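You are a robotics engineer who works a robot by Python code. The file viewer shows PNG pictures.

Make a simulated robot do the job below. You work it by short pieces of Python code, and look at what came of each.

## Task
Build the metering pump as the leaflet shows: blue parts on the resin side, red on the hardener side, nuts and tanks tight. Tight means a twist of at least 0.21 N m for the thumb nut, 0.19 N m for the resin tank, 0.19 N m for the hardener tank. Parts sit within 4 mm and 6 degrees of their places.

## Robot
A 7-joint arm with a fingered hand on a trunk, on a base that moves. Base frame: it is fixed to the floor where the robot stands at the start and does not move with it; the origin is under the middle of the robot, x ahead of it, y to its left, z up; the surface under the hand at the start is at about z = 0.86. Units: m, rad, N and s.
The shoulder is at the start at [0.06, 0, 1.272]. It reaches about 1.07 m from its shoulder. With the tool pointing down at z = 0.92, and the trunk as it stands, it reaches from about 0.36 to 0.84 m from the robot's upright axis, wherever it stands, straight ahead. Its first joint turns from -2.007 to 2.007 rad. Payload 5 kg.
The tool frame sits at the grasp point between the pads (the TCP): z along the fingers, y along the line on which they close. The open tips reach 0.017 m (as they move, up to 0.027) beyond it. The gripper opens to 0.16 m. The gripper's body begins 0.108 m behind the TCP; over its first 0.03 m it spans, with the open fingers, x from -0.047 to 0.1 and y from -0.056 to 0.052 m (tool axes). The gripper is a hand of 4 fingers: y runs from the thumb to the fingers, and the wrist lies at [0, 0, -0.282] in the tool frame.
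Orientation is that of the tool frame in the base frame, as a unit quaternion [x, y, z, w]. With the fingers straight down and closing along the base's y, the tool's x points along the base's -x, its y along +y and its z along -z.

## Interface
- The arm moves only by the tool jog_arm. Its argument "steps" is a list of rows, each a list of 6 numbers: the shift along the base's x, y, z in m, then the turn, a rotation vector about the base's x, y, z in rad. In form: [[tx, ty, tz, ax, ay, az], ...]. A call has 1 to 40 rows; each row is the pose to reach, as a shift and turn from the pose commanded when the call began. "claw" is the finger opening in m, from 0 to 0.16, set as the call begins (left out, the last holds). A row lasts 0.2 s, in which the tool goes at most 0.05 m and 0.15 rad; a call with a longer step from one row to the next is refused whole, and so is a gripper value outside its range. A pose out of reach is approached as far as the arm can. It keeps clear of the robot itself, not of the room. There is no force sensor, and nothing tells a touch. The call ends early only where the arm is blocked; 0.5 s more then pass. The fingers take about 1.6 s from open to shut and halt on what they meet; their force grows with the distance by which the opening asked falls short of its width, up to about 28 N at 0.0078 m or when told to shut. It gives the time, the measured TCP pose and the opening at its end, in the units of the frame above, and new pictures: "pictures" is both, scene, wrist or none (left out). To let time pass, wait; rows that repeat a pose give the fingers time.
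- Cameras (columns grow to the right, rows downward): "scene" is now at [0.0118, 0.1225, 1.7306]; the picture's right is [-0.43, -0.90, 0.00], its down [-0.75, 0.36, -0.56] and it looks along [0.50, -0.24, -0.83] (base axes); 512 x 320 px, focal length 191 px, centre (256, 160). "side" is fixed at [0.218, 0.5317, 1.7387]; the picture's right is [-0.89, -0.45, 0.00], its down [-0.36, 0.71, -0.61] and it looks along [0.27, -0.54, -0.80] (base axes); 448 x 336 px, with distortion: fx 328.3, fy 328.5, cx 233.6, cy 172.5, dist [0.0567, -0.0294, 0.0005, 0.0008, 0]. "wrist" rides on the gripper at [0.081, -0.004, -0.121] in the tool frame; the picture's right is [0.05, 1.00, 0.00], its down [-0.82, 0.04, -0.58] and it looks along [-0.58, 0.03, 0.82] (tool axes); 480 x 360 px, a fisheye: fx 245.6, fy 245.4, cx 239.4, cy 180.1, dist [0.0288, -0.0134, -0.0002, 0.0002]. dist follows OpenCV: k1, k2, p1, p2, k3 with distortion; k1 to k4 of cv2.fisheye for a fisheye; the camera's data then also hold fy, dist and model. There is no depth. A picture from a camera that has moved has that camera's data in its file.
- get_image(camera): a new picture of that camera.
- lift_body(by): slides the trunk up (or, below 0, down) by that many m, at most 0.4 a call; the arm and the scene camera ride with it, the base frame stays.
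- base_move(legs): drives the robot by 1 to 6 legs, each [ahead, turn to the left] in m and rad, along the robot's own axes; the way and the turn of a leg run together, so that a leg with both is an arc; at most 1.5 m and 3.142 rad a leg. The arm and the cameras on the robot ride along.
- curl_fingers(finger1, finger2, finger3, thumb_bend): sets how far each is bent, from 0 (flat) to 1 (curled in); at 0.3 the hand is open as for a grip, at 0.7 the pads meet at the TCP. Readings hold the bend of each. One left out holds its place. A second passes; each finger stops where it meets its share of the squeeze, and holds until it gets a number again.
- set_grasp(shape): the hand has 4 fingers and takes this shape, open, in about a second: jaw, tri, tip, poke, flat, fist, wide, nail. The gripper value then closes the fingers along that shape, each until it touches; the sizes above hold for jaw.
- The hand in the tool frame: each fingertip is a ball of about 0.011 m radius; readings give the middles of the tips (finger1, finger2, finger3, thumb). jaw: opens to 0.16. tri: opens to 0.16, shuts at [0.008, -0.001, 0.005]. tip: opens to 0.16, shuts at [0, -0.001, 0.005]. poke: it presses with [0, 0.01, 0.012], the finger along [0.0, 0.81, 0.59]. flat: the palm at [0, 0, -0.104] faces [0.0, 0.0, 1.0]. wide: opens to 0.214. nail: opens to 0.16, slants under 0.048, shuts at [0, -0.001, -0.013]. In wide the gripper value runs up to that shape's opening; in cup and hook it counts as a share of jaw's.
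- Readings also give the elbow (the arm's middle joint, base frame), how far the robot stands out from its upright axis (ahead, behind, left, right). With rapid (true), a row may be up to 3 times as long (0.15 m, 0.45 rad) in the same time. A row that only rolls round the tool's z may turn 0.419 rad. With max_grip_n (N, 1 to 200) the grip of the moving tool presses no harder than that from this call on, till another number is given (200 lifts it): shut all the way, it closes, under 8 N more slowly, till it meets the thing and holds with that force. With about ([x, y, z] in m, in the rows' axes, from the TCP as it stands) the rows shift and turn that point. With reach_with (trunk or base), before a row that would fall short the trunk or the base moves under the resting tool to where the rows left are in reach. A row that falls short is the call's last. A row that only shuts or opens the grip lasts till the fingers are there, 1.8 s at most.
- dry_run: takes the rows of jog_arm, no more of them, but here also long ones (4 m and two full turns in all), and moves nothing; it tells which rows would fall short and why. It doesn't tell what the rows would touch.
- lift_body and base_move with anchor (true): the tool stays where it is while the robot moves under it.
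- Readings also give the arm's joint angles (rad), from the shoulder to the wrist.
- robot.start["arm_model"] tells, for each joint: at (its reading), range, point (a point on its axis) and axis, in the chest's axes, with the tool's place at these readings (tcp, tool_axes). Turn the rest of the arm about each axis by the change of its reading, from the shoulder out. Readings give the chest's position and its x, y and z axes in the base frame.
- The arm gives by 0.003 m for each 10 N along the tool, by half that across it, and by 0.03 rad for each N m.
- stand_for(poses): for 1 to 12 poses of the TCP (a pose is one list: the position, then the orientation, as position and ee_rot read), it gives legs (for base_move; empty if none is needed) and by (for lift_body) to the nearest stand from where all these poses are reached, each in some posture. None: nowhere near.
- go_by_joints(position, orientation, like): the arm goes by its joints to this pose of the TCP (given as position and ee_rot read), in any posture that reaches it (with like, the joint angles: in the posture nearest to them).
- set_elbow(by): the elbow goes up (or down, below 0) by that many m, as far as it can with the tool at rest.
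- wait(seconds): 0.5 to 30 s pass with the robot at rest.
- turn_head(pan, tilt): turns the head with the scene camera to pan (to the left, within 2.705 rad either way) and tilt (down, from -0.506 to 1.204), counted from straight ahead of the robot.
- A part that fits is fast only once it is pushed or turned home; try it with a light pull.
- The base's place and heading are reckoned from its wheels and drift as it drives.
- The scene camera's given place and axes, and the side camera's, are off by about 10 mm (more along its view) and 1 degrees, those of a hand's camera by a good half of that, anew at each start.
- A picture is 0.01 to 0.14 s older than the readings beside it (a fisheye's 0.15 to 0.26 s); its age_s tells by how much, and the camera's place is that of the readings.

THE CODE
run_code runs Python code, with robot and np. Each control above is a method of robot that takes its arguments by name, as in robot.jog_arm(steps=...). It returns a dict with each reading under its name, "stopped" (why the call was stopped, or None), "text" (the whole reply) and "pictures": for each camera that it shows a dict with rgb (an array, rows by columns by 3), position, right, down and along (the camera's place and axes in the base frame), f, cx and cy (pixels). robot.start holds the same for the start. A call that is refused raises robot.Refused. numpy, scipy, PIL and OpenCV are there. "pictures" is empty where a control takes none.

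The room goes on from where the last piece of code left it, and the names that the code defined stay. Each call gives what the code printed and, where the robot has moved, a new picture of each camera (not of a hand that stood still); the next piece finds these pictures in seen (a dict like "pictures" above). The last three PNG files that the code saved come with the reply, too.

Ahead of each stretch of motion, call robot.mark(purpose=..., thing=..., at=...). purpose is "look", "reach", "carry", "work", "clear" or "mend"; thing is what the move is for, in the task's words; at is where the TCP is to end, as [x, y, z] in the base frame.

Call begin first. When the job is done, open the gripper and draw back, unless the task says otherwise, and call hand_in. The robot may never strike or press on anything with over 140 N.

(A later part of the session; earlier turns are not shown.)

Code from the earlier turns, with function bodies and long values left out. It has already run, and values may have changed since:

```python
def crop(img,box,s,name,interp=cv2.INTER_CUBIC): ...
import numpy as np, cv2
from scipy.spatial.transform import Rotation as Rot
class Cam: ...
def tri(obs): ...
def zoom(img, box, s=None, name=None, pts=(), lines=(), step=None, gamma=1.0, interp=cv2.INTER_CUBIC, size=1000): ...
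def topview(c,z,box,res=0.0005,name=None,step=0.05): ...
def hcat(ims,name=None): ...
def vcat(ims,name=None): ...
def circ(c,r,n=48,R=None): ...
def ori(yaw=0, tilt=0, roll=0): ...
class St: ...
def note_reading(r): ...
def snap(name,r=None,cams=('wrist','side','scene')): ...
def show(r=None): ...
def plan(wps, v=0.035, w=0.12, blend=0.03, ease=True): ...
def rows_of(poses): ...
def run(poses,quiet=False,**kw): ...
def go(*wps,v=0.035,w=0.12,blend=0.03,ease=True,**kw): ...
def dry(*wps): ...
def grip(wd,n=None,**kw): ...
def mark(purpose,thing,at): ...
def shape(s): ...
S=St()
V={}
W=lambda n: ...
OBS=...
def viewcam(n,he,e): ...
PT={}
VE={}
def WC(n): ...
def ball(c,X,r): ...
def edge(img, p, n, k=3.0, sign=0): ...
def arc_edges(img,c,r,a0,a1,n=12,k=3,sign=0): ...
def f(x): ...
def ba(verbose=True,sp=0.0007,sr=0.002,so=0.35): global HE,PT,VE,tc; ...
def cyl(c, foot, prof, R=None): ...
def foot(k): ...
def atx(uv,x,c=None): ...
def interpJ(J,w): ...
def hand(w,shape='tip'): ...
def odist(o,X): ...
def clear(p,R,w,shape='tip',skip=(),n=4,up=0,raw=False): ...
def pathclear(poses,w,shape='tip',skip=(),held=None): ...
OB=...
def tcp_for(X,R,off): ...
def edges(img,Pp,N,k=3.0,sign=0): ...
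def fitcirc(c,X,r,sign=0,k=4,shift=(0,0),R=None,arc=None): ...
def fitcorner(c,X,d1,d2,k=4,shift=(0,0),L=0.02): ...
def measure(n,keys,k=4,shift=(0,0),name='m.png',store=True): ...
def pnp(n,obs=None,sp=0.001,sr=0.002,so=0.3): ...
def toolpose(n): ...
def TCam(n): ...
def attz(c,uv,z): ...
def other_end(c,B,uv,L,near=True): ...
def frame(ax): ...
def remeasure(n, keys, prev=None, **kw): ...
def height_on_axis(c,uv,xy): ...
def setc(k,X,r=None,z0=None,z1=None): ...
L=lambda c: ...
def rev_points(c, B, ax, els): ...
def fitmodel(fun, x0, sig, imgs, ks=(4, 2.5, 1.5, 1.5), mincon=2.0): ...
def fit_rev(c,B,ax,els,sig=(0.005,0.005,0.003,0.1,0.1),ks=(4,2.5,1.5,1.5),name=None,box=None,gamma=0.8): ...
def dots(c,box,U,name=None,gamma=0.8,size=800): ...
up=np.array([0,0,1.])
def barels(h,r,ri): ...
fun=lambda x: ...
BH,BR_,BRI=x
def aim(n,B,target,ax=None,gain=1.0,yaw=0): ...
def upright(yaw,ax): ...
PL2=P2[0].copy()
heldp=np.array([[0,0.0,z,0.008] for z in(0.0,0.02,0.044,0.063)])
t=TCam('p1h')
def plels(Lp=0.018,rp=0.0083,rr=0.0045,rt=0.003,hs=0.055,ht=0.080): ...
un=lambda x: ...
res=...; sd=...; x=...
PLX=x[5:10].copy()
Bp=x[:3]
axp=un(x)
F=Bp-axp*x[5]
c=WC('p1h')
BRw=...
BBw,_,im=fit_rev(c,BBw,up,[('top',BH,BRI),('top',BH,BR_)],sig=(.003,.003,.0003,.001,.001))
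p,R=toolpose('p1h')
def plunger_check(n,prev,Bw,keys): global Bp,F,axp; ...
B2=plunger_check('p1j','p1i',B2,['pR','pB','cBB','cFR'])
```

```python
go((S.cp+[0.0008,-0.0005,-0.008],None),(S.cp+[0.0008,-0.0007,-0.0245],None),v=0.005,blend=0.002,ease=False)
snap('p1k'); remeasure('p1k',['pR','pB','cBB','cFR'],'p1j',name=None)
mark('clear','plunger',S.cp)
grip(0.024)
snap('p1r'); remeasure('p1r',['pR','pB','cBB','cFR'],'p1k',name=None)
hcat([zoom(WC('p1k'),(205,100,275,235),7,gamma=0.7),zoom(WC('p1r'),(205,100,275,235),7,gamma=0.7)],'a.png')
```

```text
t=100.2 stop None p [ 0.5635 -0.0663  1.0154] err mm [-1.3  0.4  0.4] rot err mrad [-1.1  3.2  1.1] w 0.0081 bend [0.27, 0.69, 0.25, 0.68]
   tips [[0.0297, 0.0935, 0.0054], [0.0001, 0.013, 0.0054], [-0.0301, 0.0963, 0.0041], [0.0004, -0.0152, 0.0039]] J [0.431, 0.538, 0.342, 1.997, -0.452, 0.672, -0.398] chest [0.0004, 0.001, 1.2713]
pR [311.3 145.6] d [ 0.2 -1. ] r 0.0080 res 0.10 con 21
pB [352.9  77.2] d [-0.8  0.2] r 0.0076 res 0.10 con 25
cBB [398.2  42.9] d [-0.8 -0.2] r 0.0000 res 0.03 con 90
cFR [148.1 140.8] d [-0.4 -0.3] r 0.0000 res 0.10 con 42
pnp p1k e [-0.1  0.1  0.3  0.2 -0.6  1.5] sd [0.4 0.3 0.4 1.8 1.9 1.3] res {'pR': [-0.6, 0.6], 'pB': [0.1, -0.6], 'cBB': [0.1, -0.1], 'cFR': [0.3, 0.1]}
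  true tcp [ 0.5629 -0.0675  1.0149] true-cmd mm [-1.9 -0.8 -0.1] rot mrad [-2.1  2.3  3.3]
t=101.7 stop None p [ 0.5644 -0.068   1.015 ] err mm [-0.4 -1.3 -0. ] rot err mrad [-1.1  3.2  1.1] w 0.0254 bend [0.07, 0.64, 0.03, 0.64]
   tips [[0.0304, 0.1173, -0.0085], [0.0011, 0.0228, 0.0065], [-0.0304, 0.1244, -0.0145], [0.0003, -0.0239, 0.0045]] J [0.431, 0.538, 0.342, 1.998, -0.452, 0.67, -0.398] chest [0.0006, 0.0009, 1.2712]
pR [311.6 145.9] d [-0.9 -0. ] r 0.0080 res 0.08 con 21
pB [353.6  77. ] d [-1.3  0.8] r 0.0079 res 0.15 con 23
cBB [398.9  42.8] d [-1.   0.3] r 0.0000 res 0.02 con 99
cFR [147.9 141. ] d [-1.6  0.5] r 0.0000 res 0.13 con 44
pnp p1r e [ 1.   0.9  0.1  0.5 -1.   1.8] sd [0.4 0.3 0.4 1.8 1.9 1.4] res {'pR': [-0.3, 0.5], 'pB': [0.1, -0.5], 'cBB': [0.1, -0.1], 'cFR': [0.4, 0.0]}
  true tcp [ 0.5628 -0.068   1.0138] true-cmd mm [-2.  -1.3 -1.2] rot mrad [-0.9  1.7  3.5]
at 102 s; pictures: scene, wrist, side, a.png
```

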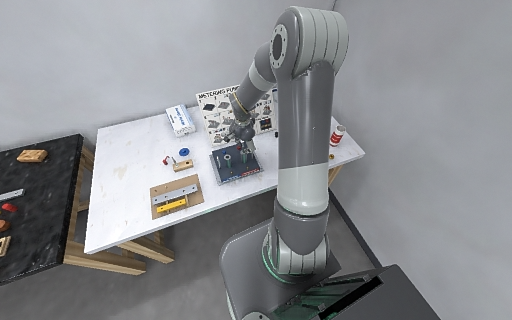

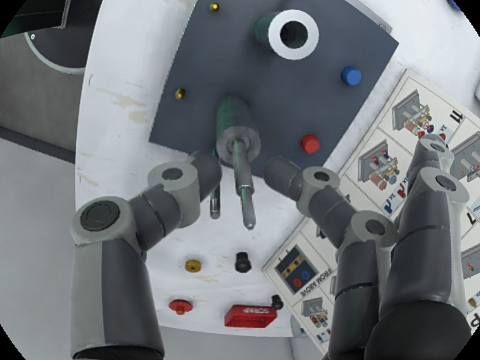

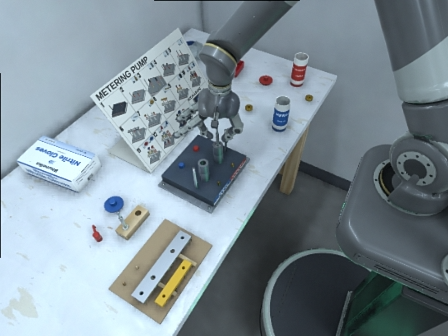

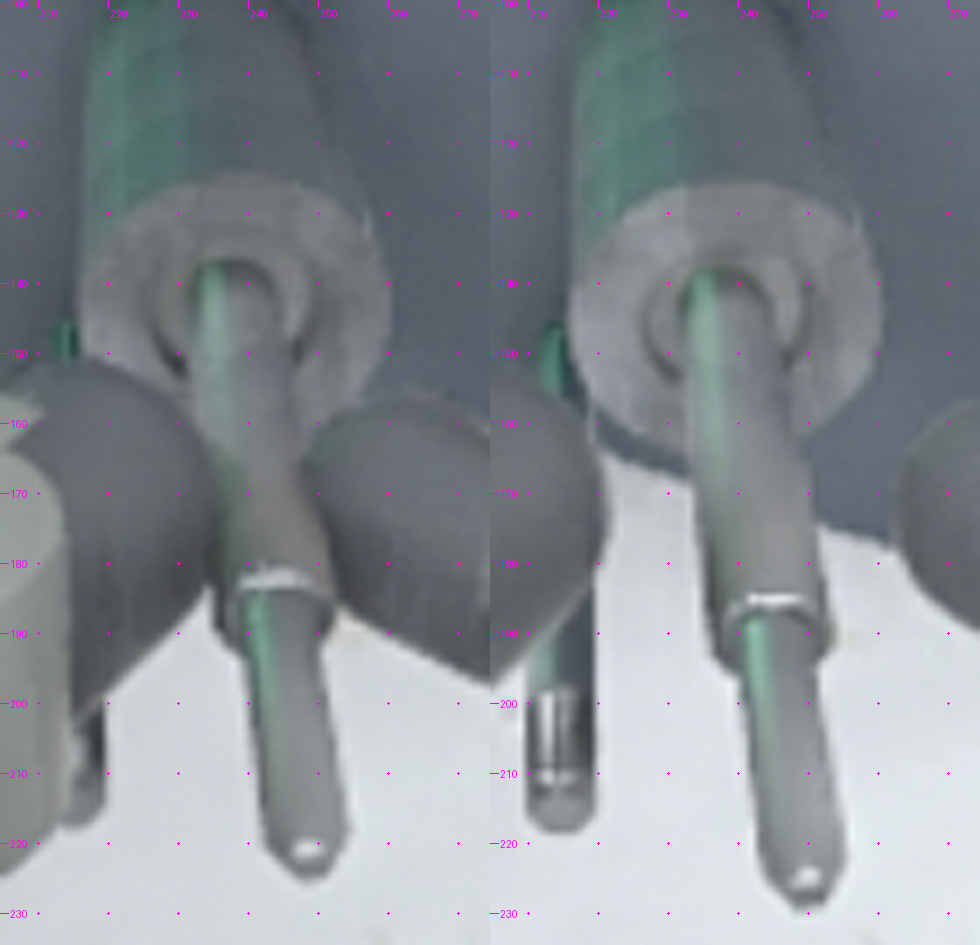

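```python
setc('plR',BRw,0.005,0.96,1.025); setc('plRt',BRw,0.004,0.96,1.052)
R=ori(-72,0,-4.0); p=tcp_for([PL2[0],PL2[1],0.928],R,[0,0.0008,0.0045])+[0.001,0.0003,0.001]
ps=plan([(S.cp+[0,0,0.075],None),([0.63,0.12,1.075],R),(p+[-0.002,-0.005,0.085],R),(p+[0,0,0.045],R),(p,R)],v=0.038,blend=0.02)
print(pathclear(ps,0.024,skip=('pl2',)))
mark('reach','plunger',p)
run(ps)
v=snap('p2g'); t=TCam('p2g')
els0=[('near',0,PLX[1]),('side',0.012,0.05,PLX[2]),('side',0.06,0.077,PLX[3]),('near',PLX[4],PLX[2])]
Bp,axp,im=fit_rev(t,[0,-0.001,0.0465],[0,0.07,-1],els0,name='a.png',sig=(.005,.005,.001,.005,.01),box=(200,115,280,235),ks=(5,3,2,1.5))
print('axis at tips',Bp+axp*(Bp[2]-0.0045))
```

```text
plR/f2_tip@0 6 plRt/f2_tip@0 7 block/th_tip@15 31 studR/th_tip@0 32 barR/th_tip@0 32 of 16 rows
t=105.3 stop None p [0.691  0.2687 0.9324] err mm [ 0.6  3.7 -1. ] rot err mrad [ 1.5  2.7 -1.5] w 0.0255 bend [0.01, 0.64, 0.02, 0.64]
   tips [[0.0297, 0.1239, -0.0142], [0.0011, 0.0228, 0.0065], [-0.0301, 0.1248, -0.0151], [0.0003, -0.0239, 0.0045]] J [-0.215, 1.03, 0.312, 1.299, -0.625, 0.937, 0.068] chest [0.0014, 0.0006, 1.2736]
fit B [-0.002  -0.0044  0.0464] ax [-0.0227  0.0708 -0.9972] sd [0.4 0.1 0.8 5.4 2.2] res 0.21
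axis at tips [-0.003  -0.0014  0.0046]
at 105 s; pictures: scene, wrist, side, a.png
```

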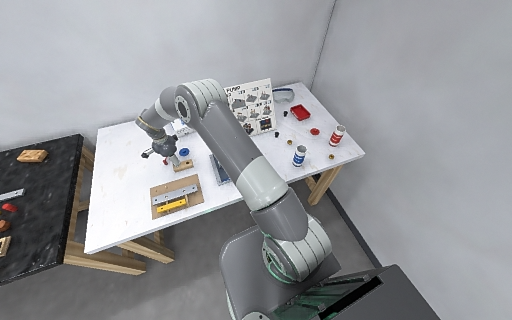

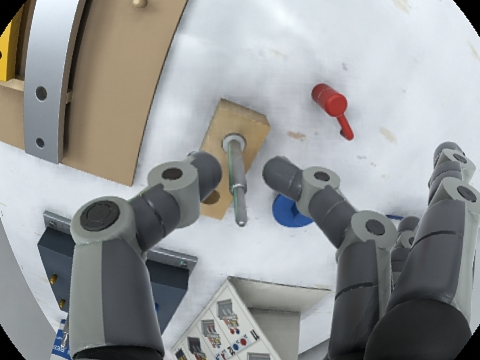

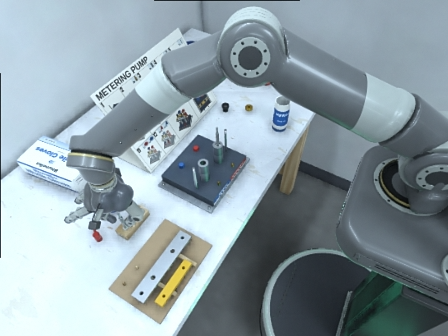

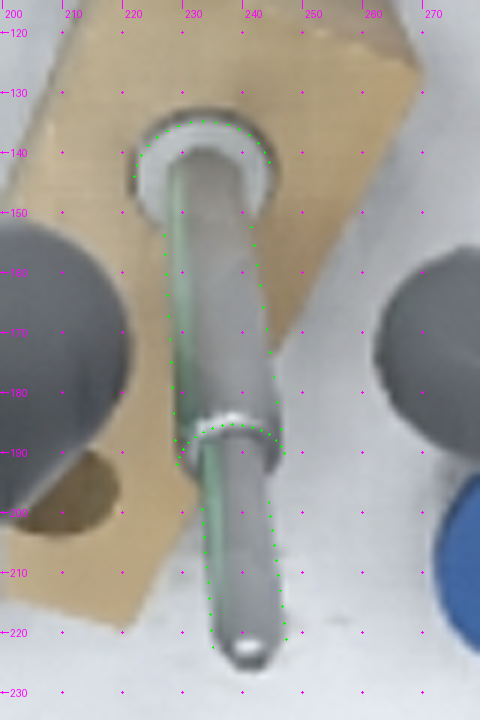

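```python
run([(S.cp+S.cR.apply([-0.0018,-0.0028,0]),S.cR)],quiet=True)
grip(0.004,9)
v=snap('p2c'); t=TCam('p2c')
Bp,axp,im=fit_rev(t,[0,-0.0016,0.0465],[0,0.07,-1],els0,name='a.png',sig=(.005,.005,.001,.01,.02),box=(200,115,280,235),ks=(4,3,2,1.5))
print('axis at tips',Bp+axp*(Bp[2]-0.0045))
```

```text
t=107.4 stop None p [0.6883 0.2651 0.932 ] err mm [-0.   2.7 -1.2] rot err mrad [ 3.1  1.6 -3. ] w 0.0086 bend [0.11, 0.69, 0.11, 0.68]
   tips [[0.0298, 0.1137, -0.0067], [-0.0001, 0.0124, 0.0051], [-0.0299, 0.114, -0.007], [0.0004, -0.0163, 0.0046]] J [-0.209, 1.021, 0.311, 1.316, -0.623, 0.923, 0.073] chest [0.0015, 0.0006, 1.2736]
fit B [-0.0012 -0.001   0.0455] ax [-0.0116  0.051  -0.9986] sd [0.6 0.1 1.5 8.  2.4] res 0.24
axis at tips [-0.0017  0.0011  0.0046]
at 107 s; pictures: scene, wrist, side, a.png
```

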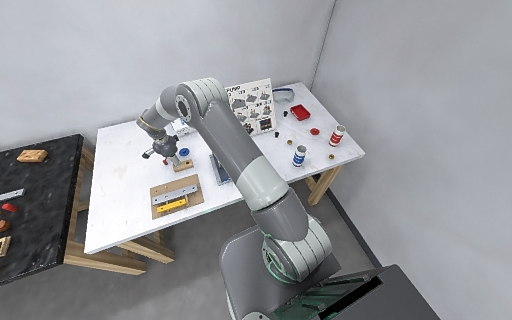

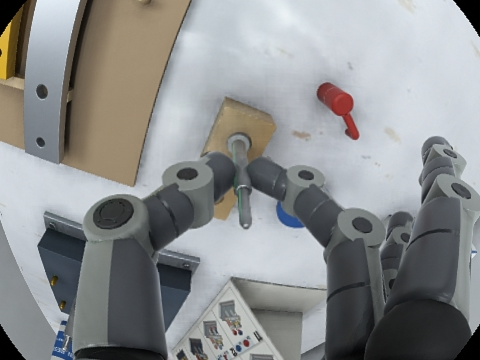

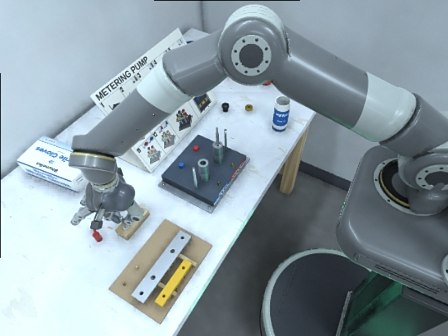

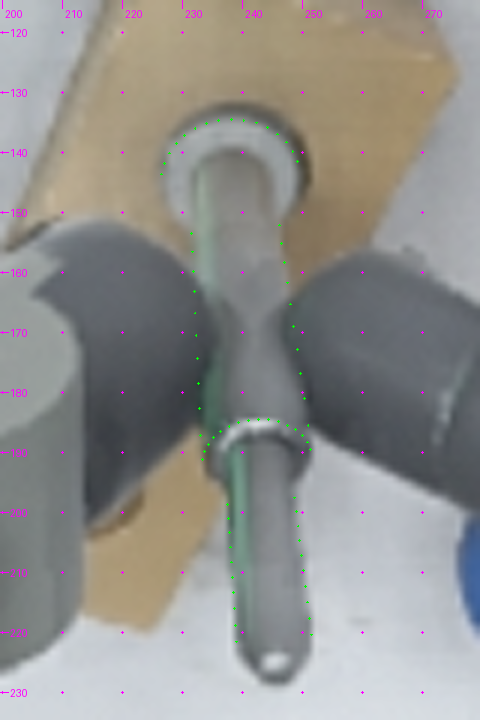

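```python
del OB['pl2']
F=Bp-axp*PLX[0]
R=Rot.from_rotvec([0,-0.002,0])*upright(-72,np.array([-0.008,0.055,-0.998])); p=tcp_for([BBw[0],BBw[1],0.9745+0.007],R,F)+[0.0012,-0.0003,0.0015]
ps=plan([(S.cp+[0,0,0.075],None),([0.665,0.20,1.085],R),([p[0]+0.012,p[1]+0.022,1.09],R),(p,R)],v=0.03,blend=0.02)
print(pathclear(ps[2:],0.01,held=heldp))
mark('carry','plunger',p-[0,0,0.037])
run(ps)
VE['p2h']=np.zeros(6)
B2=plunger_check('p2h',None,BBw,['pR','pB','cBB','cBR','sB'])
c=WC('p2h'); zoom(c,(140,0,420,260),4,'c.png',pts=[c.proj(PT[k]) for k in PT if k[0] in 'chpns'],gamma=0.7)
```

```text
barB/held@13 6 studB/held@11 22 block/held@0 35 spB/held@13 37 vBs/held@13 57 of 14 rows
t=110.9 stop None p [0.5685 0.0181 1.0509] err mm [ 0.   0.1 -0.2] rot err mrad [ 2.7 -1.5 -1.5] w 0.0023 bend [0.02, 0.69, 0.02, 0.69]
   tips [[0.0301, 0.1239, -0.0156], [-0.0001, 0.0126, 0.0059], [-0.0301, 0.1237, -0.0155], [-0.0001, -0.0149, 0.0037]] J [0.272, 0.478, 0.363, 1.976, -0.454, 0.778, -0.274] chest [-0.0005, -0.0011, 1.2723]
pR [274.1 190.2] d [2.9 3.3] r 0.0120 res 0.28 con 10
pB [301.2 135.4] d [-2.8  2.1] r 0.0077 res 0.09 con 16
cBB [347.2  99.8] d [-2.   1.3] r 0.0000 res 0.09 con 67
cBR [268.2 219.6] d [-1.9  1. ] r 0.0000 res 0.06 con 71
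sB [262.2  86.4] d [-3.9 -1. ] r 0.0015 res 0.38 con 22
pnp p2h e [ 2.6  0.8 -0.8  7.4  2.3  1.3] sd [0.3 0.5 0.7 2.9 1.9 1.6] res {'pR': [-5.0, -1.8], 'pB': [0.7, -1.0], 'cBB': [0.1, -0.4], 'cBR': [0.2, 0.6], 'sB': [0.1, 1.5]}
  true tcp [0.5693 0.0179 1.049 ] true-cmd mm [ 0.8 -0.1 -2.1] rot mrad [11.4 -0.9  1.8]
fit B [ 0.0008 -0.003   0.0455] ax [ 0.0131  0.0732 -0.9972] sd [0.2 0.1 0.3 3.3 2.6] res 0.17
fit B [0.57   0.0157 0.8985] ax [-0.0001 -0.      1.    ] sd [0.1 0.1 0.2 1.  1. ] res 0.14
piston foot [0.5686 0.0184 0.9807] axis [0.0079 0.0143 0.9999] bore [0.57   0.0157 0.9736]
at 111 s; pictures: scene, wrist, side, a.png, c.png
```

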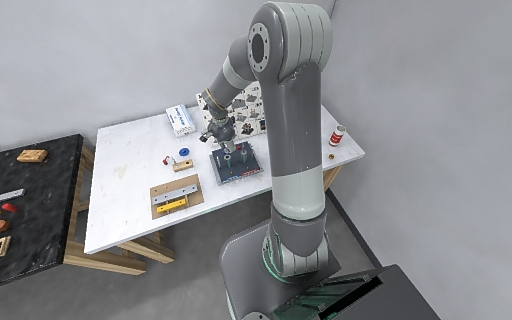

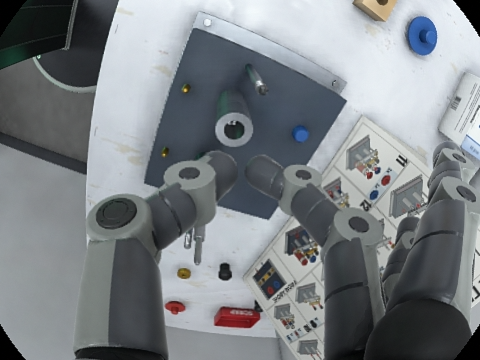

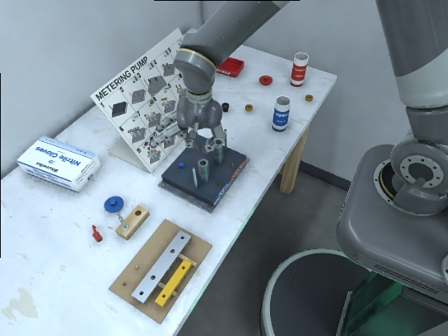

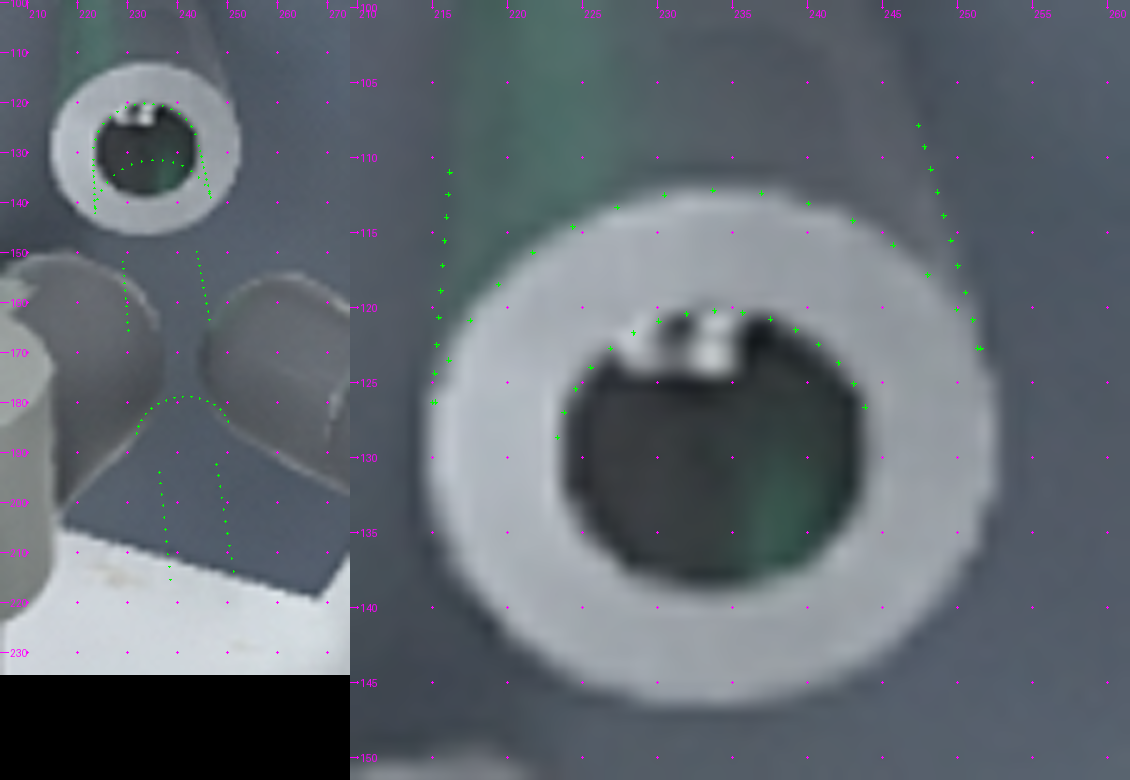

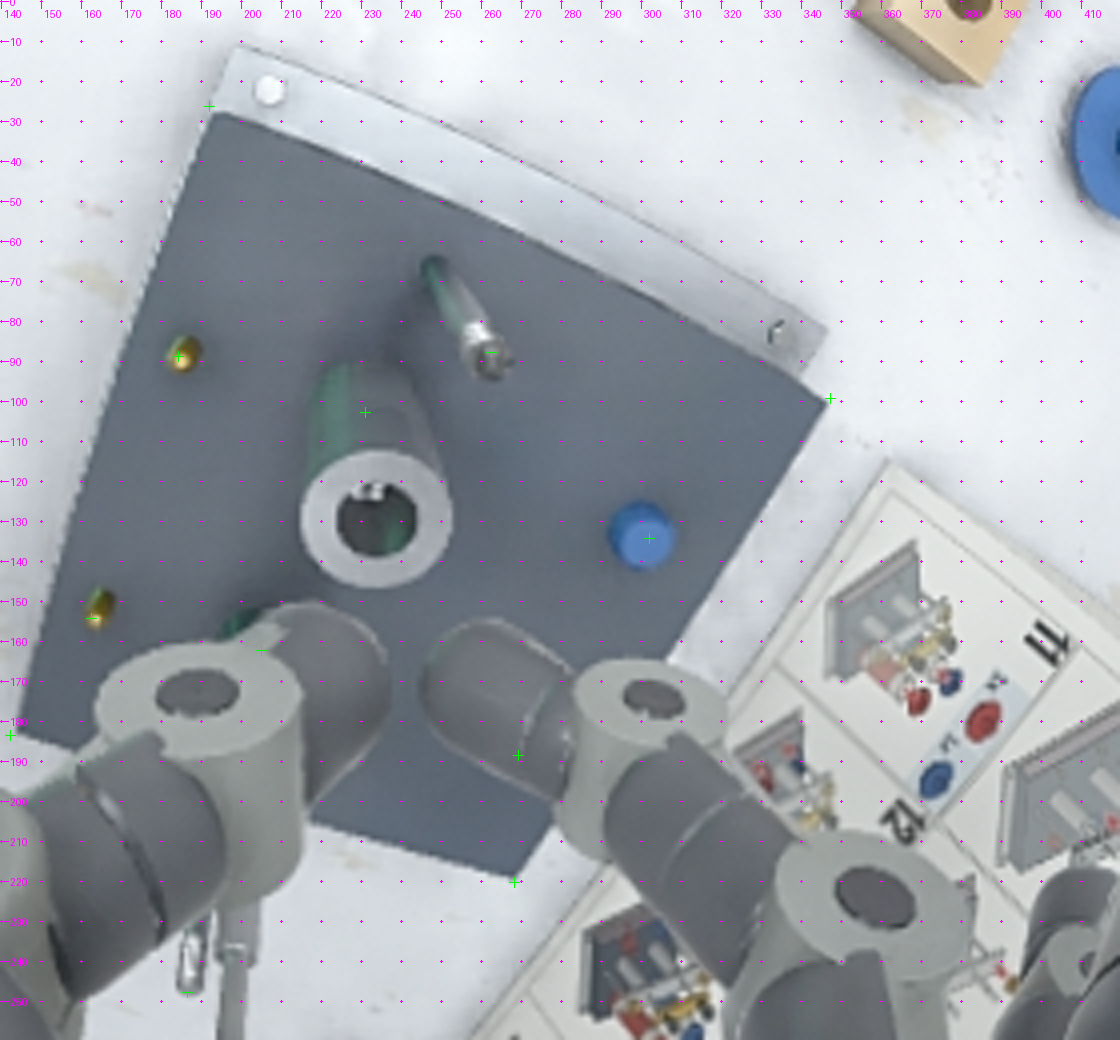

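```python
SD=lambda n:V[n]['pics']['side']['rgb']
hcat([zoom(SD(n),(100,185,165,250),8,step=0) for n in('p1h','p2h')],'a.png')
hcat([zoom(V[n]['pics']['scene']['rgb'],(155,140,205,180),10,step=0) for n in('p1h','p2h')],'b.png')
```

```text
at 111 s; pictures: a.png, b.png
```

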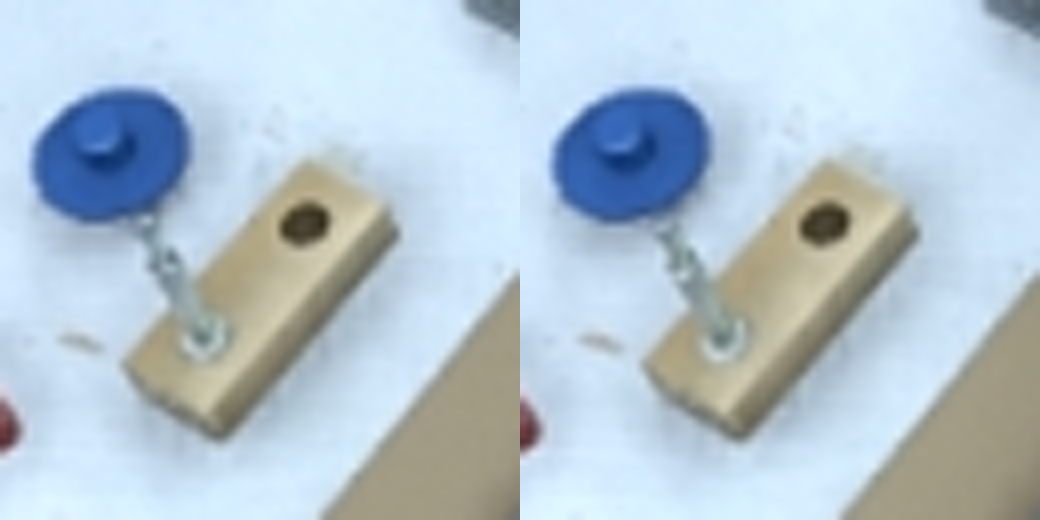

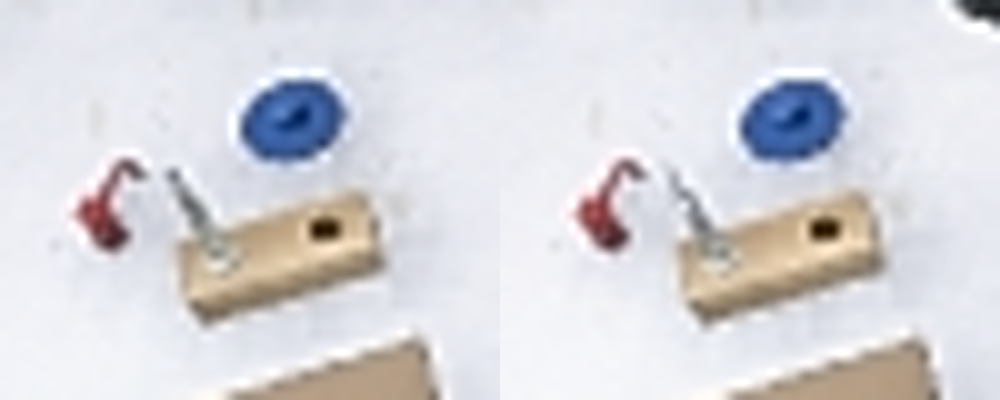

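```python
setc('pl2',PL2,0.005,0.86,0.968)
R=ori(-72,0,-3.7); p=tcp_for([PL2[0],PL2[1],0.927],R,[0,0.0012,0.0045])+[-0.0003,-0.0025,0.001]
ps=plan([(S.cp+[0.04,0.08,0.0],None),(p+[-0.002,-0.005,0.085],R),(p+[0,0,0.045],R),(p,R)],v=0.035,blend=0.02)
print(pathclear(ps,0.024,skip=('pl2',)))
mark('mend','plunger',p)
run(ps,claw=0.024)
v=snap('p3g'); t=TCam('p3g')
Bp,axp,im=fit_rev(t,[0,-0.001,0.0455],[0,0.065,-1],els0,name='a.png',sig=(.005,.005,.001,.005,.01),box=(200,115,280,235),ks=(5,3,2,1.5))
print('axis at tips',Bp+axp*(Bp[2]-0.0045))
measure('p3g',['b1','b2','kB','bc2','bc1'],name='b.png',k=5); pnp('p3g')
```

```text
block/th_tip@12 30 studB/th_tip@2 34 spoutR/f1_tip@12 43 table/th_tip@12 55 barB/th_tip@0 59 of 13 rows
t=114.0 stop None p [0.69   0.2621 0.9316] err mm [ 1.2  0.  -0.8] rot err mrad [ 1.7  6.2 -0.3] w 0.0228 bend [0.02, 0.64, 0.02, 0.64]
   tips [[0.0301, 0.1239, -0.0156], [0.0002, 0.0227, 0.0064], [-0.0301, 0.1237, -0.0155], [0.0003, -0.0249, 0.0053]] J [-0.213, 1.021, 0.298, 1.312, -0.604, 0.929, 0.056] chest [-0.0003, -0.0008, 1.2728]
fit B [0.0023 0.0001 0.0453] ax [-0.0102  0.0623 -0.998 ] sd [0.4 0.1 0.9 6.  2.3] res 0.32
axis at tips [0.0019 0.0026 0.0046]
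b1 [ 40.5 139. ] d [ 0.5 -0.1] r 0.0046 res 0.09 con 55
b2 [42.1 88.1] d [0.7 0.1] r 0.0059 res 0.06 con 60
kB [134.9 185.6] d [ 2.9 -0.7] r 0.0000 res 0.13 con 38
bc2 [ 58.6 161.9] d [0.6 0.3] r 0.0000 res 0.06 con 41
bc1 [ 24.9 149.4] d [0.2 0.2] r 0.0000 res 0.09 con 39
pnp p3g e [-1.3 -0.8 -0.4 -1.2 -1.7 -1.8] sd [0.5 0.5 0.6 2.  2.  1.9] res {'b1': [0.2, 0.2], 'b2': [-0.1, -0.3], 'kB': [-1.7, 0.7], 'bc2': [0.2, -0.2], 'bc1': [0.3, -0.0]}
  true tcp [0.6868 0.2605 0.9301] true-cmd mm [-2.  -1.5 -2.3] rot mrad [ 1.7  1.9 -3.7]
at 114 s; pictures: scene, wrist, side, a.png, b.png
```

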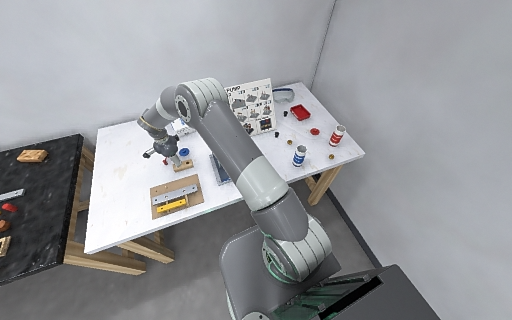

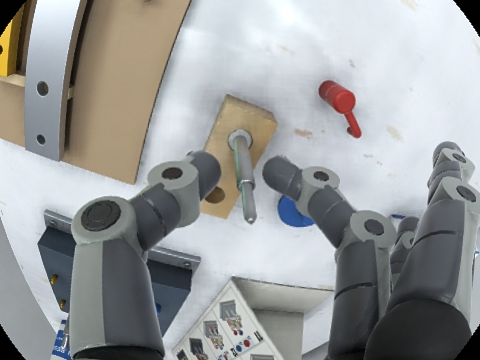

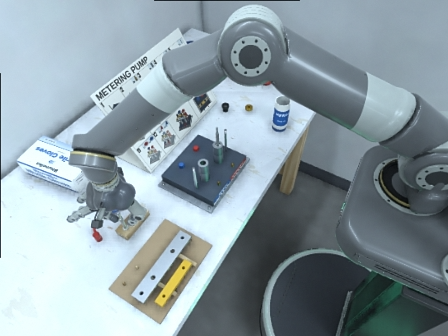

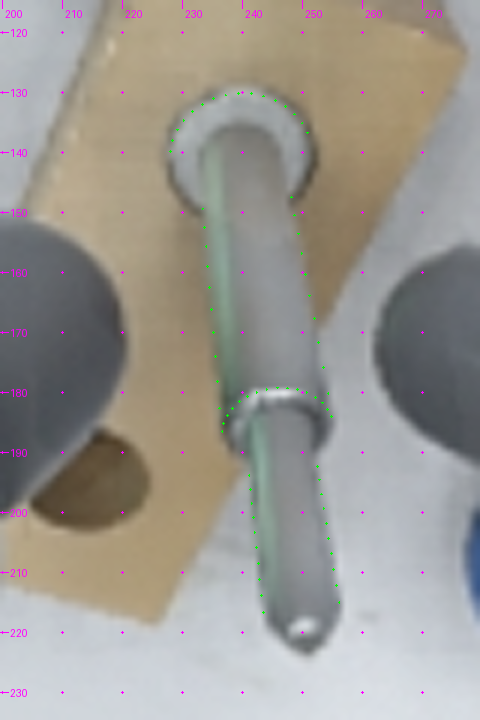

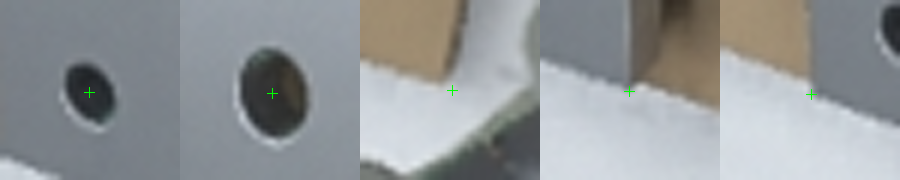

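```python
run([(S.cp+S.cR.apply([0.0008,0.0014,0]),S.cR)],quiet=True)
grip(0.002,14)
snap('p3c')
mark('carry','plunger',[BBw[0],BBw[1],1.015])
go((S.cp+[0,0,0.012],None),v=0.004,ease=False)
snap('p3l')
hcat([zoom(WC(n),(200,110,285,235),7) for n in('p3c','p3l')],'a.png')
```

```text
t=116.2 stop None p [0.6888 0.265  0.932 ] err mm [-1.1  1.7 -0.5] rot err mrad [ 3.8  2.2 -3. ] w 0.0045 bend [0.11, 0.69, 0.11, 0.69]
   tips [[0.03, 0.1127, -0.0062], [0.0005, 0.013, 0.0057], [-0.0291, 0.1147, -0.0065], [-0.0001, -0.0138, 0.0037]] J [-0.216, 1.025, 0.298, 1.306, -0.604, 0.934, 0.054] chest [-0.0003, -0.0008, 1.2728]
t=117.2 stop None p [0.6898 0.2642 0.9454] err mm [-0.1  0.9  0.9] rot err mrad [ 3.8  2.2 -3. ] w 0.0045 bend [0.26, 0.69, 0.24, 0.69]
   tips [[0.0297, 0.096, 0.0047], [0.0005, 0.013, 0.0057], [-0.0305, 0.0982, 0.0045], [-0.0001, -0.0138, 0.0037]] J [-0.215, 1.004, 0.302, 1.309, -0.604, 0.953, 0.045] chest [-0.0004, -0.0008, 1.2728]
at 117 s; pictures: scene, wrist, side, a.png
```

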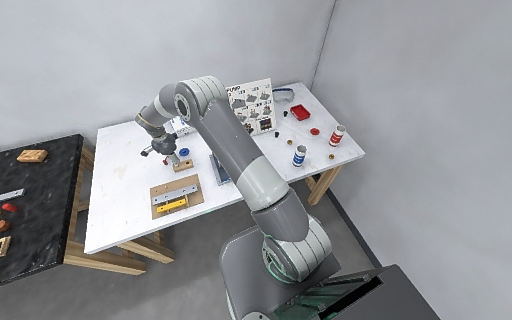

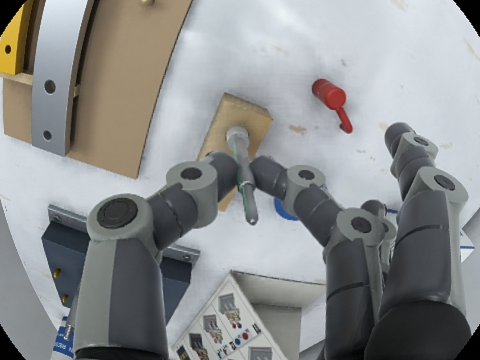

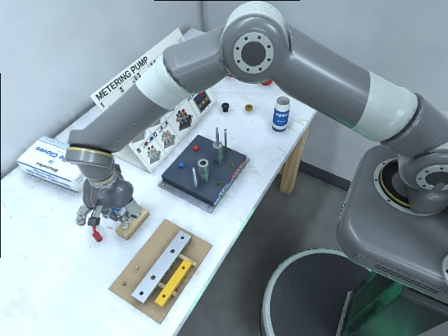

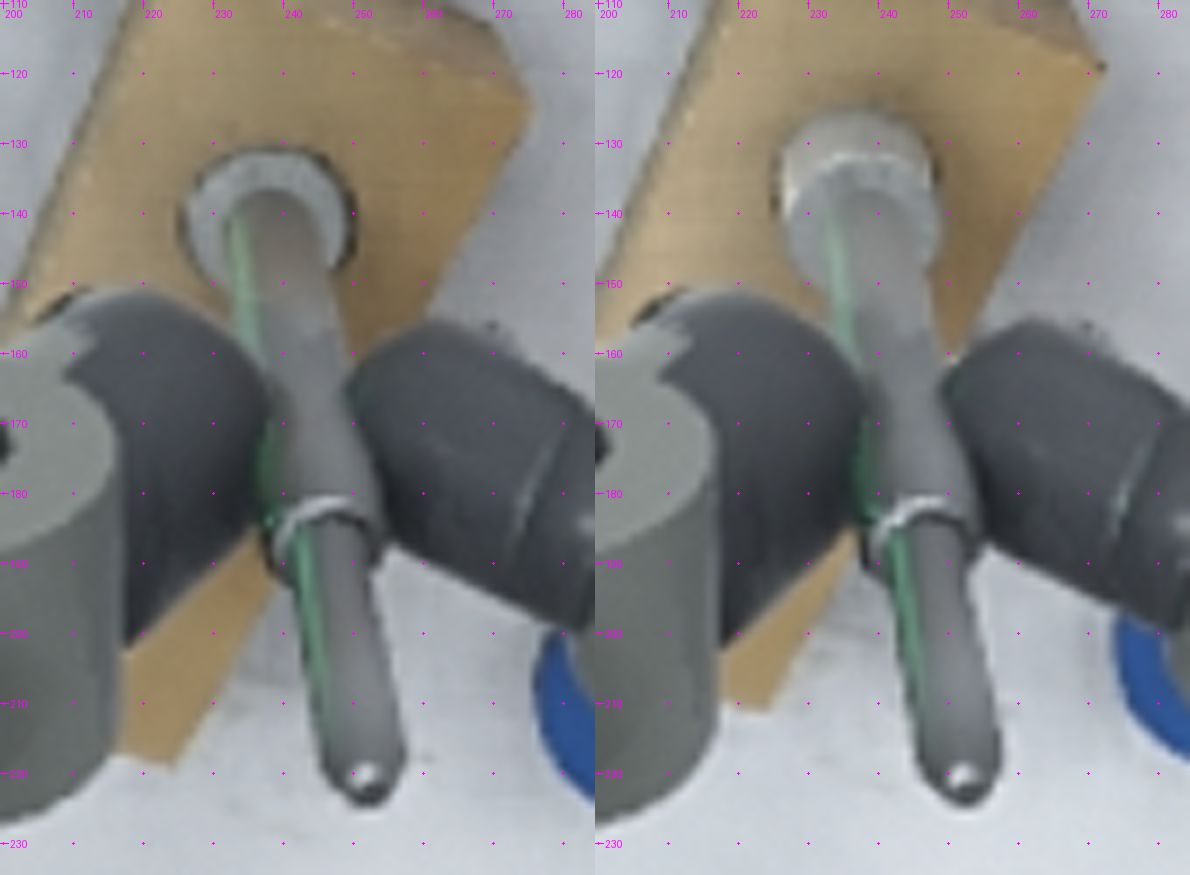

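```python
go((S.cp+[0,0,0.02],None),v=0.006,ease=False)
snap('p3m'); t=TCam('p3m')
Bp,axp,im=fit_rev(t,[0,-0.0012,0.0458],[0,0.09,-1],plels(*PLX),name='b.png',sig=(.003,.003,.0005,.01,.03),box=(200,105,280,235),ks=(3,2,1.5))
assert S.r['width']>0.0035
del OB['pl2']
F=Bp-axp*PLX[0]
R=Rot.from_rotvec([-0.002,0,0])*upright(-72,axp); p=tcp_for([BBw[0],BBw[1],0.9745+0.006],R,F)+[0.0005,0,0.0015]
ps=plan([(S.cp+[0,0,0.04],None),([0.665,0.20,1.085],R),([p[0]+0.012,p[1]+0.022,1.09],R),(p,R)],v=0.028,blend=0.02)
print(pathclear(ps[1:],0.01,held=heldp))
run(ps)
VE['p3h']=np.zeros(6); OBS.pop('p2h')
snap('p3h'); c=WC('p3h'); zoom(c,(140,0,420,260),4,'c.png',pts=[c.proj(PT[k]) for k in PT if k[0] in 'chpns'],gamma=0.7)
```

```text
t=118.3 stop None p [0.6901 0.2634 0.9648] err mm [0.2 0.1 0.3] rot err mrad [ 3.8  2.2 -3. ] w 0.0045 bend [0.26, 0.69, 0.24, 0.69]
   tips [[0.0297, 0.096, 0.0047], [0.0005, 0.013, 0.0057], [-0.0305, 0.0982, 0.0045], [-0.0001, -0.0138, 0.0037]] J [-0.211, 0.97, 0.305, 1.316, -0.6, 0.983, 0.03] chest [-0.0005, -0.0008, 1.2728]
fit B [-0.     -0.001   0.0459] ax [-0.015   0.0916 -0.9957] sd [0.2 0.1 0.5 3.3 1.4] res 0.30
barB/held@14 6 studB/held@12 23 block/held@0 35 spB/held@14 37 vBs/held@14 57 of 15 rows
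t=122.0 stop None p [0.5668 0.0178 1.0506] err mm [0.2 0.7 0.1] rot err mrad [-1.9  0.2 -0.1] w 0.0046 bend [0.26, 0.69, 0.24, 0.69]
   tips [[0.0297, 0.096, 0.0047], [0.0005, 0.013, 0.0057], [-0.0305, 0.0982, 0.0045], [-0.0001, -0.0138, 0.0037]] J [0.262, 0.454, 0.344, 2.012, -0.435, 0.723, -0.264] chest [-0.0003, -0.001, 1.2724]
at 122 s; pictures: scene, wrist, side, b.png, c.png
```

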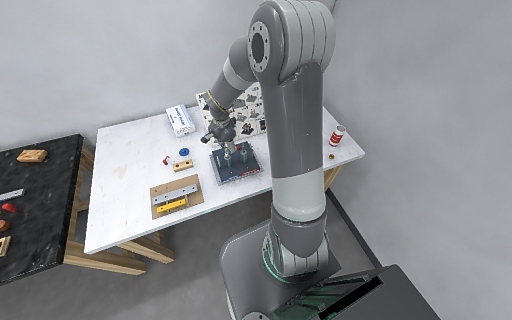

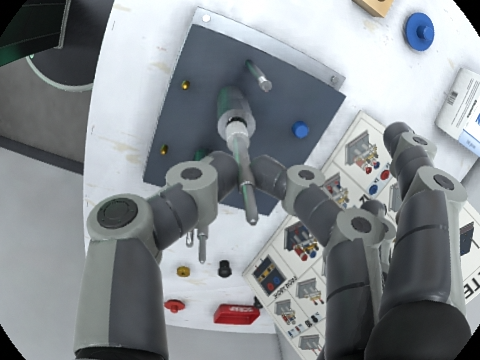

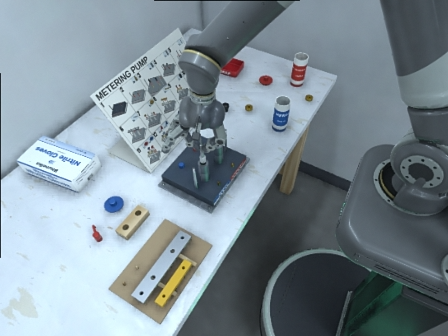

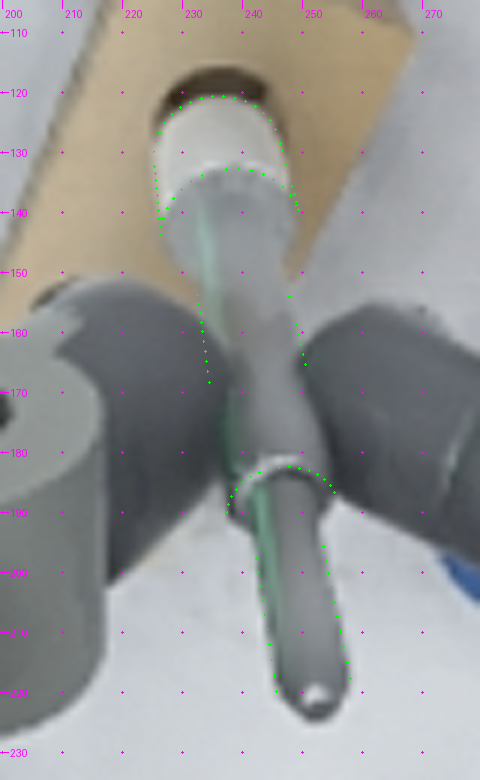

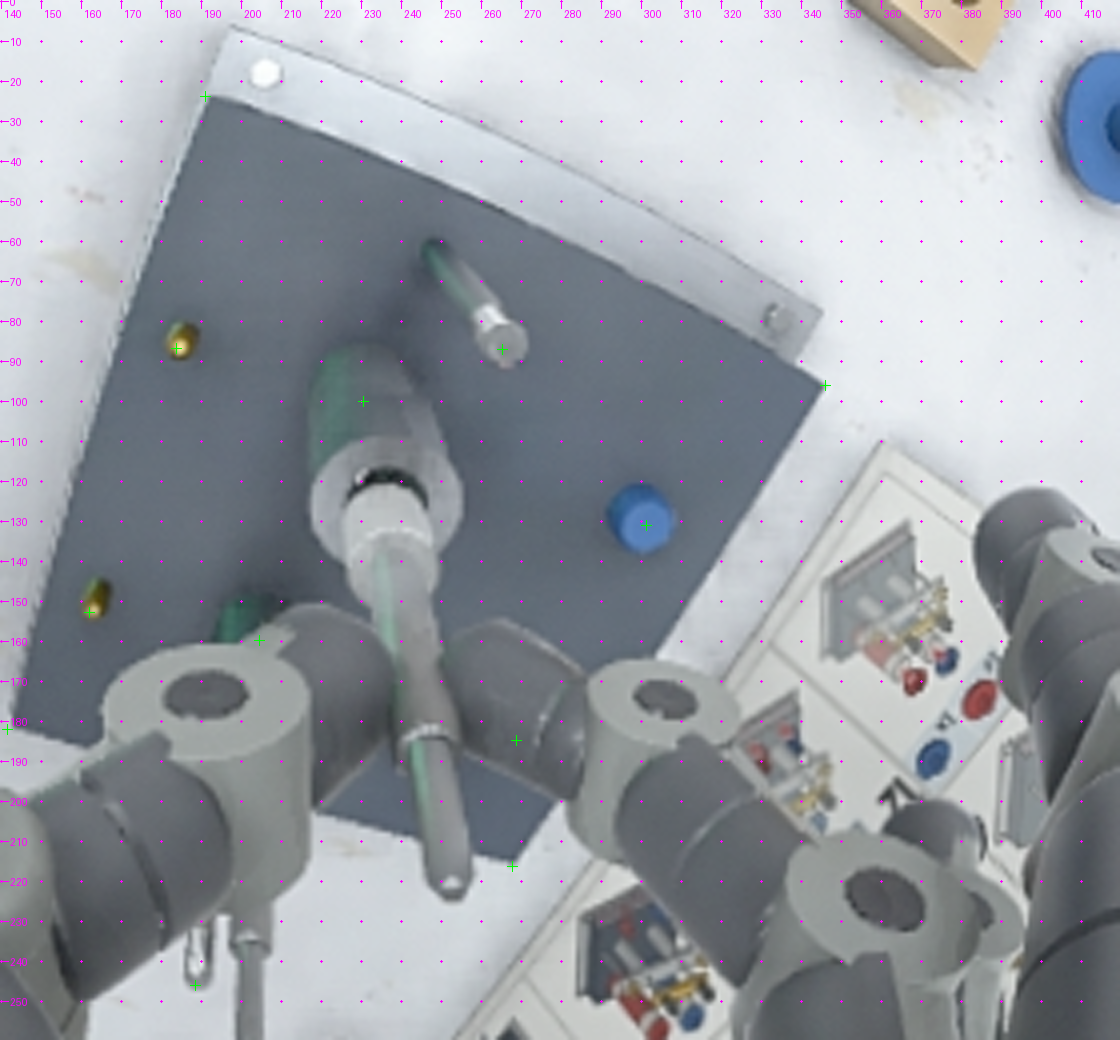

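```python
OBS['p3h']=dict(cFB=(191.6,23.5),nB=(184.6,86.5),nR=(162.7,152.1),sB=(265.7,85.7))
B2=plunger_check('p3h',None,BBw,['pB','cBB','cBR','cFR'])
```

```text
pB [301.3 131.2] d [0.1 0.1] r 0.0078 res 0.15 con 19
cBB [346.2  95.7] d [ 0.3 -0.4] r 0.0000 res 0.06 con 71
cBR [268.1 215.7] d [ 0.5 -0.6] r 0.0000 res 0.07 con 69
cFR [141.7 181.1] d [ 0.2 -0.8] r 0.0000 res 0.16 con 55
pnp p3h e [-0.2 -0.5  0.9  0.7  1.6  0.2] sd [0.2 0.2 0.4 1.4 1.4 1. ] res {'cFB': [0.0, -0.1], 'nB': [-0.3, -0.3], 'nR': [-0.1, -0.1], 'sB': [0.1, 0.4], 'pB': [0.1, -0.5], 'cBB': [-0.1, 0.1], 'cBR': [-0.2, 0.2], 'cFR': [0.3, 0.3]}
  true tcp [0.5658 0.0166 1.0503] true-cmd mm [-0.7 -0.5 -0.2] rot mrad [-2.4  4.1  1.5]
fit B [ 0.    -0.001  0.046] ax [-0.0028  0.092  -0.9958] sd [0.2 0.1 0.3 3.  1.3] res 0.26
fit B [0.5697 0.0169 0.8985] ax [0.0001 0.0001 1.    ] sd [0.1 0.1 0.2 1.  1. ] res 0.16
piston foot [0.5689 0.0164 0.9817] axis [0.0009 0.0161 0.9999] bore [0.5697 0.0169 0.9736]
at 122 s; pictures: a.png
```

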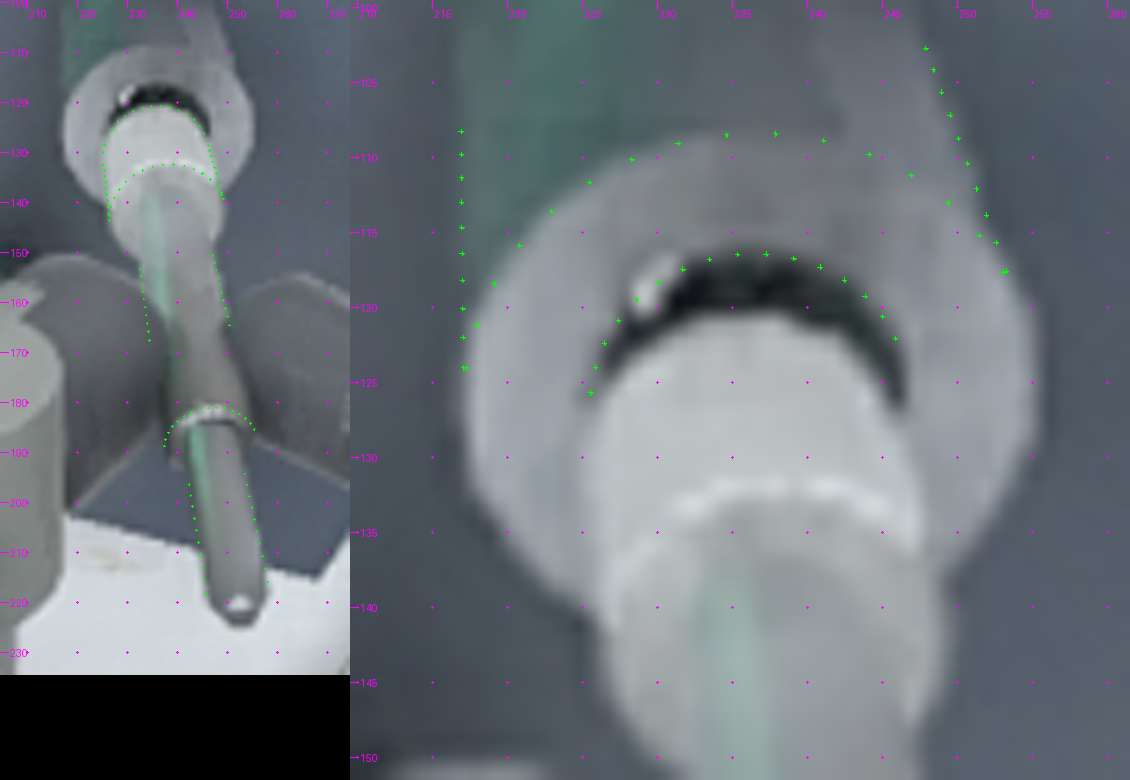

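```python
w1=aim('p3h',F,[0.5699,0.0166,0.978]); w2=aim('p3h',F,[0.5699,0.0165,0.968])
go(w1,w2,v=0.0028,blend=0,ease=False)
B2=plunger_check('p3i','p3h',B2,['pB','cBB','cBR','cFR'])
```

```text
t=123.3 stop None p [0.5681 0.0171 1.036 ] err mm [ 0.5 -0.1 -0.8] rot err mrad [-1.9  0.2 -0.1] w 0.0046 bend [0.26, 0.69, 0.24, 0.69]
   tips [[0.0297, 0.096, 0.0047], [0.0005, 0.013, 0.0057], [-0.0305, 0.0982, 0.0045], [-0.0001, -0.0138, 0.0037]] J [0.25, 0.483, 0.332, 2.011, -0.442, 0.691, -0.241] chest [-0.0002, -0.0009, 1.2724]
pB [303.6 135.7] d [-0.1  0.9] r 0.0076 res 0.08 con 16
cBB [350.4  98.5] d [0.5 0.1] r 0.0000 res 0.08 con 66
cBR [268.6 221.9] d [0.1 0.3] r 0.0000 res 0.05 con 66
cFR [138.5 187. ] d [-0.1 -0.1] r 0.0000 res 0.10 con 56
pnp p3i e [-0.2 -0.2  0.1 -1.1  1.4  0.9] sd [0.4 0.4 0.5 1.8 1.9 1.5] res {'pB': [0.2, -0.5], 'cBB': [-0.2, 0.2], 'cBR': [-0.1, -0.1], 'cFR': [-0.0, 0.4]}
  true tcp [0.5673 0.0166 1.0365] true-cmd mm [-0.3 -0.6 -0.3] rot mrad [-3.5  2.1  1. ]
fit B [-0.0007 -0.0009  0.0462] ax [ 0.0101  0.0899 -0.9959] sd [0.2 0.1 0.4 3.7 1.8] res 0.55
fit B [0.5694 0.017  0.8985] ax [-0.0003 -0.0001  1.    ] sd [0.1 0.2 0.2 1.1 1. ] res 0.28
piston foot [0.5709 0.0155 0.9677] axis [-0.0071  0.0289  0.9996] bore [0.5694 0.017  0.9736]
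at 123 s; pictures: scene, wrist, side, a.png
```

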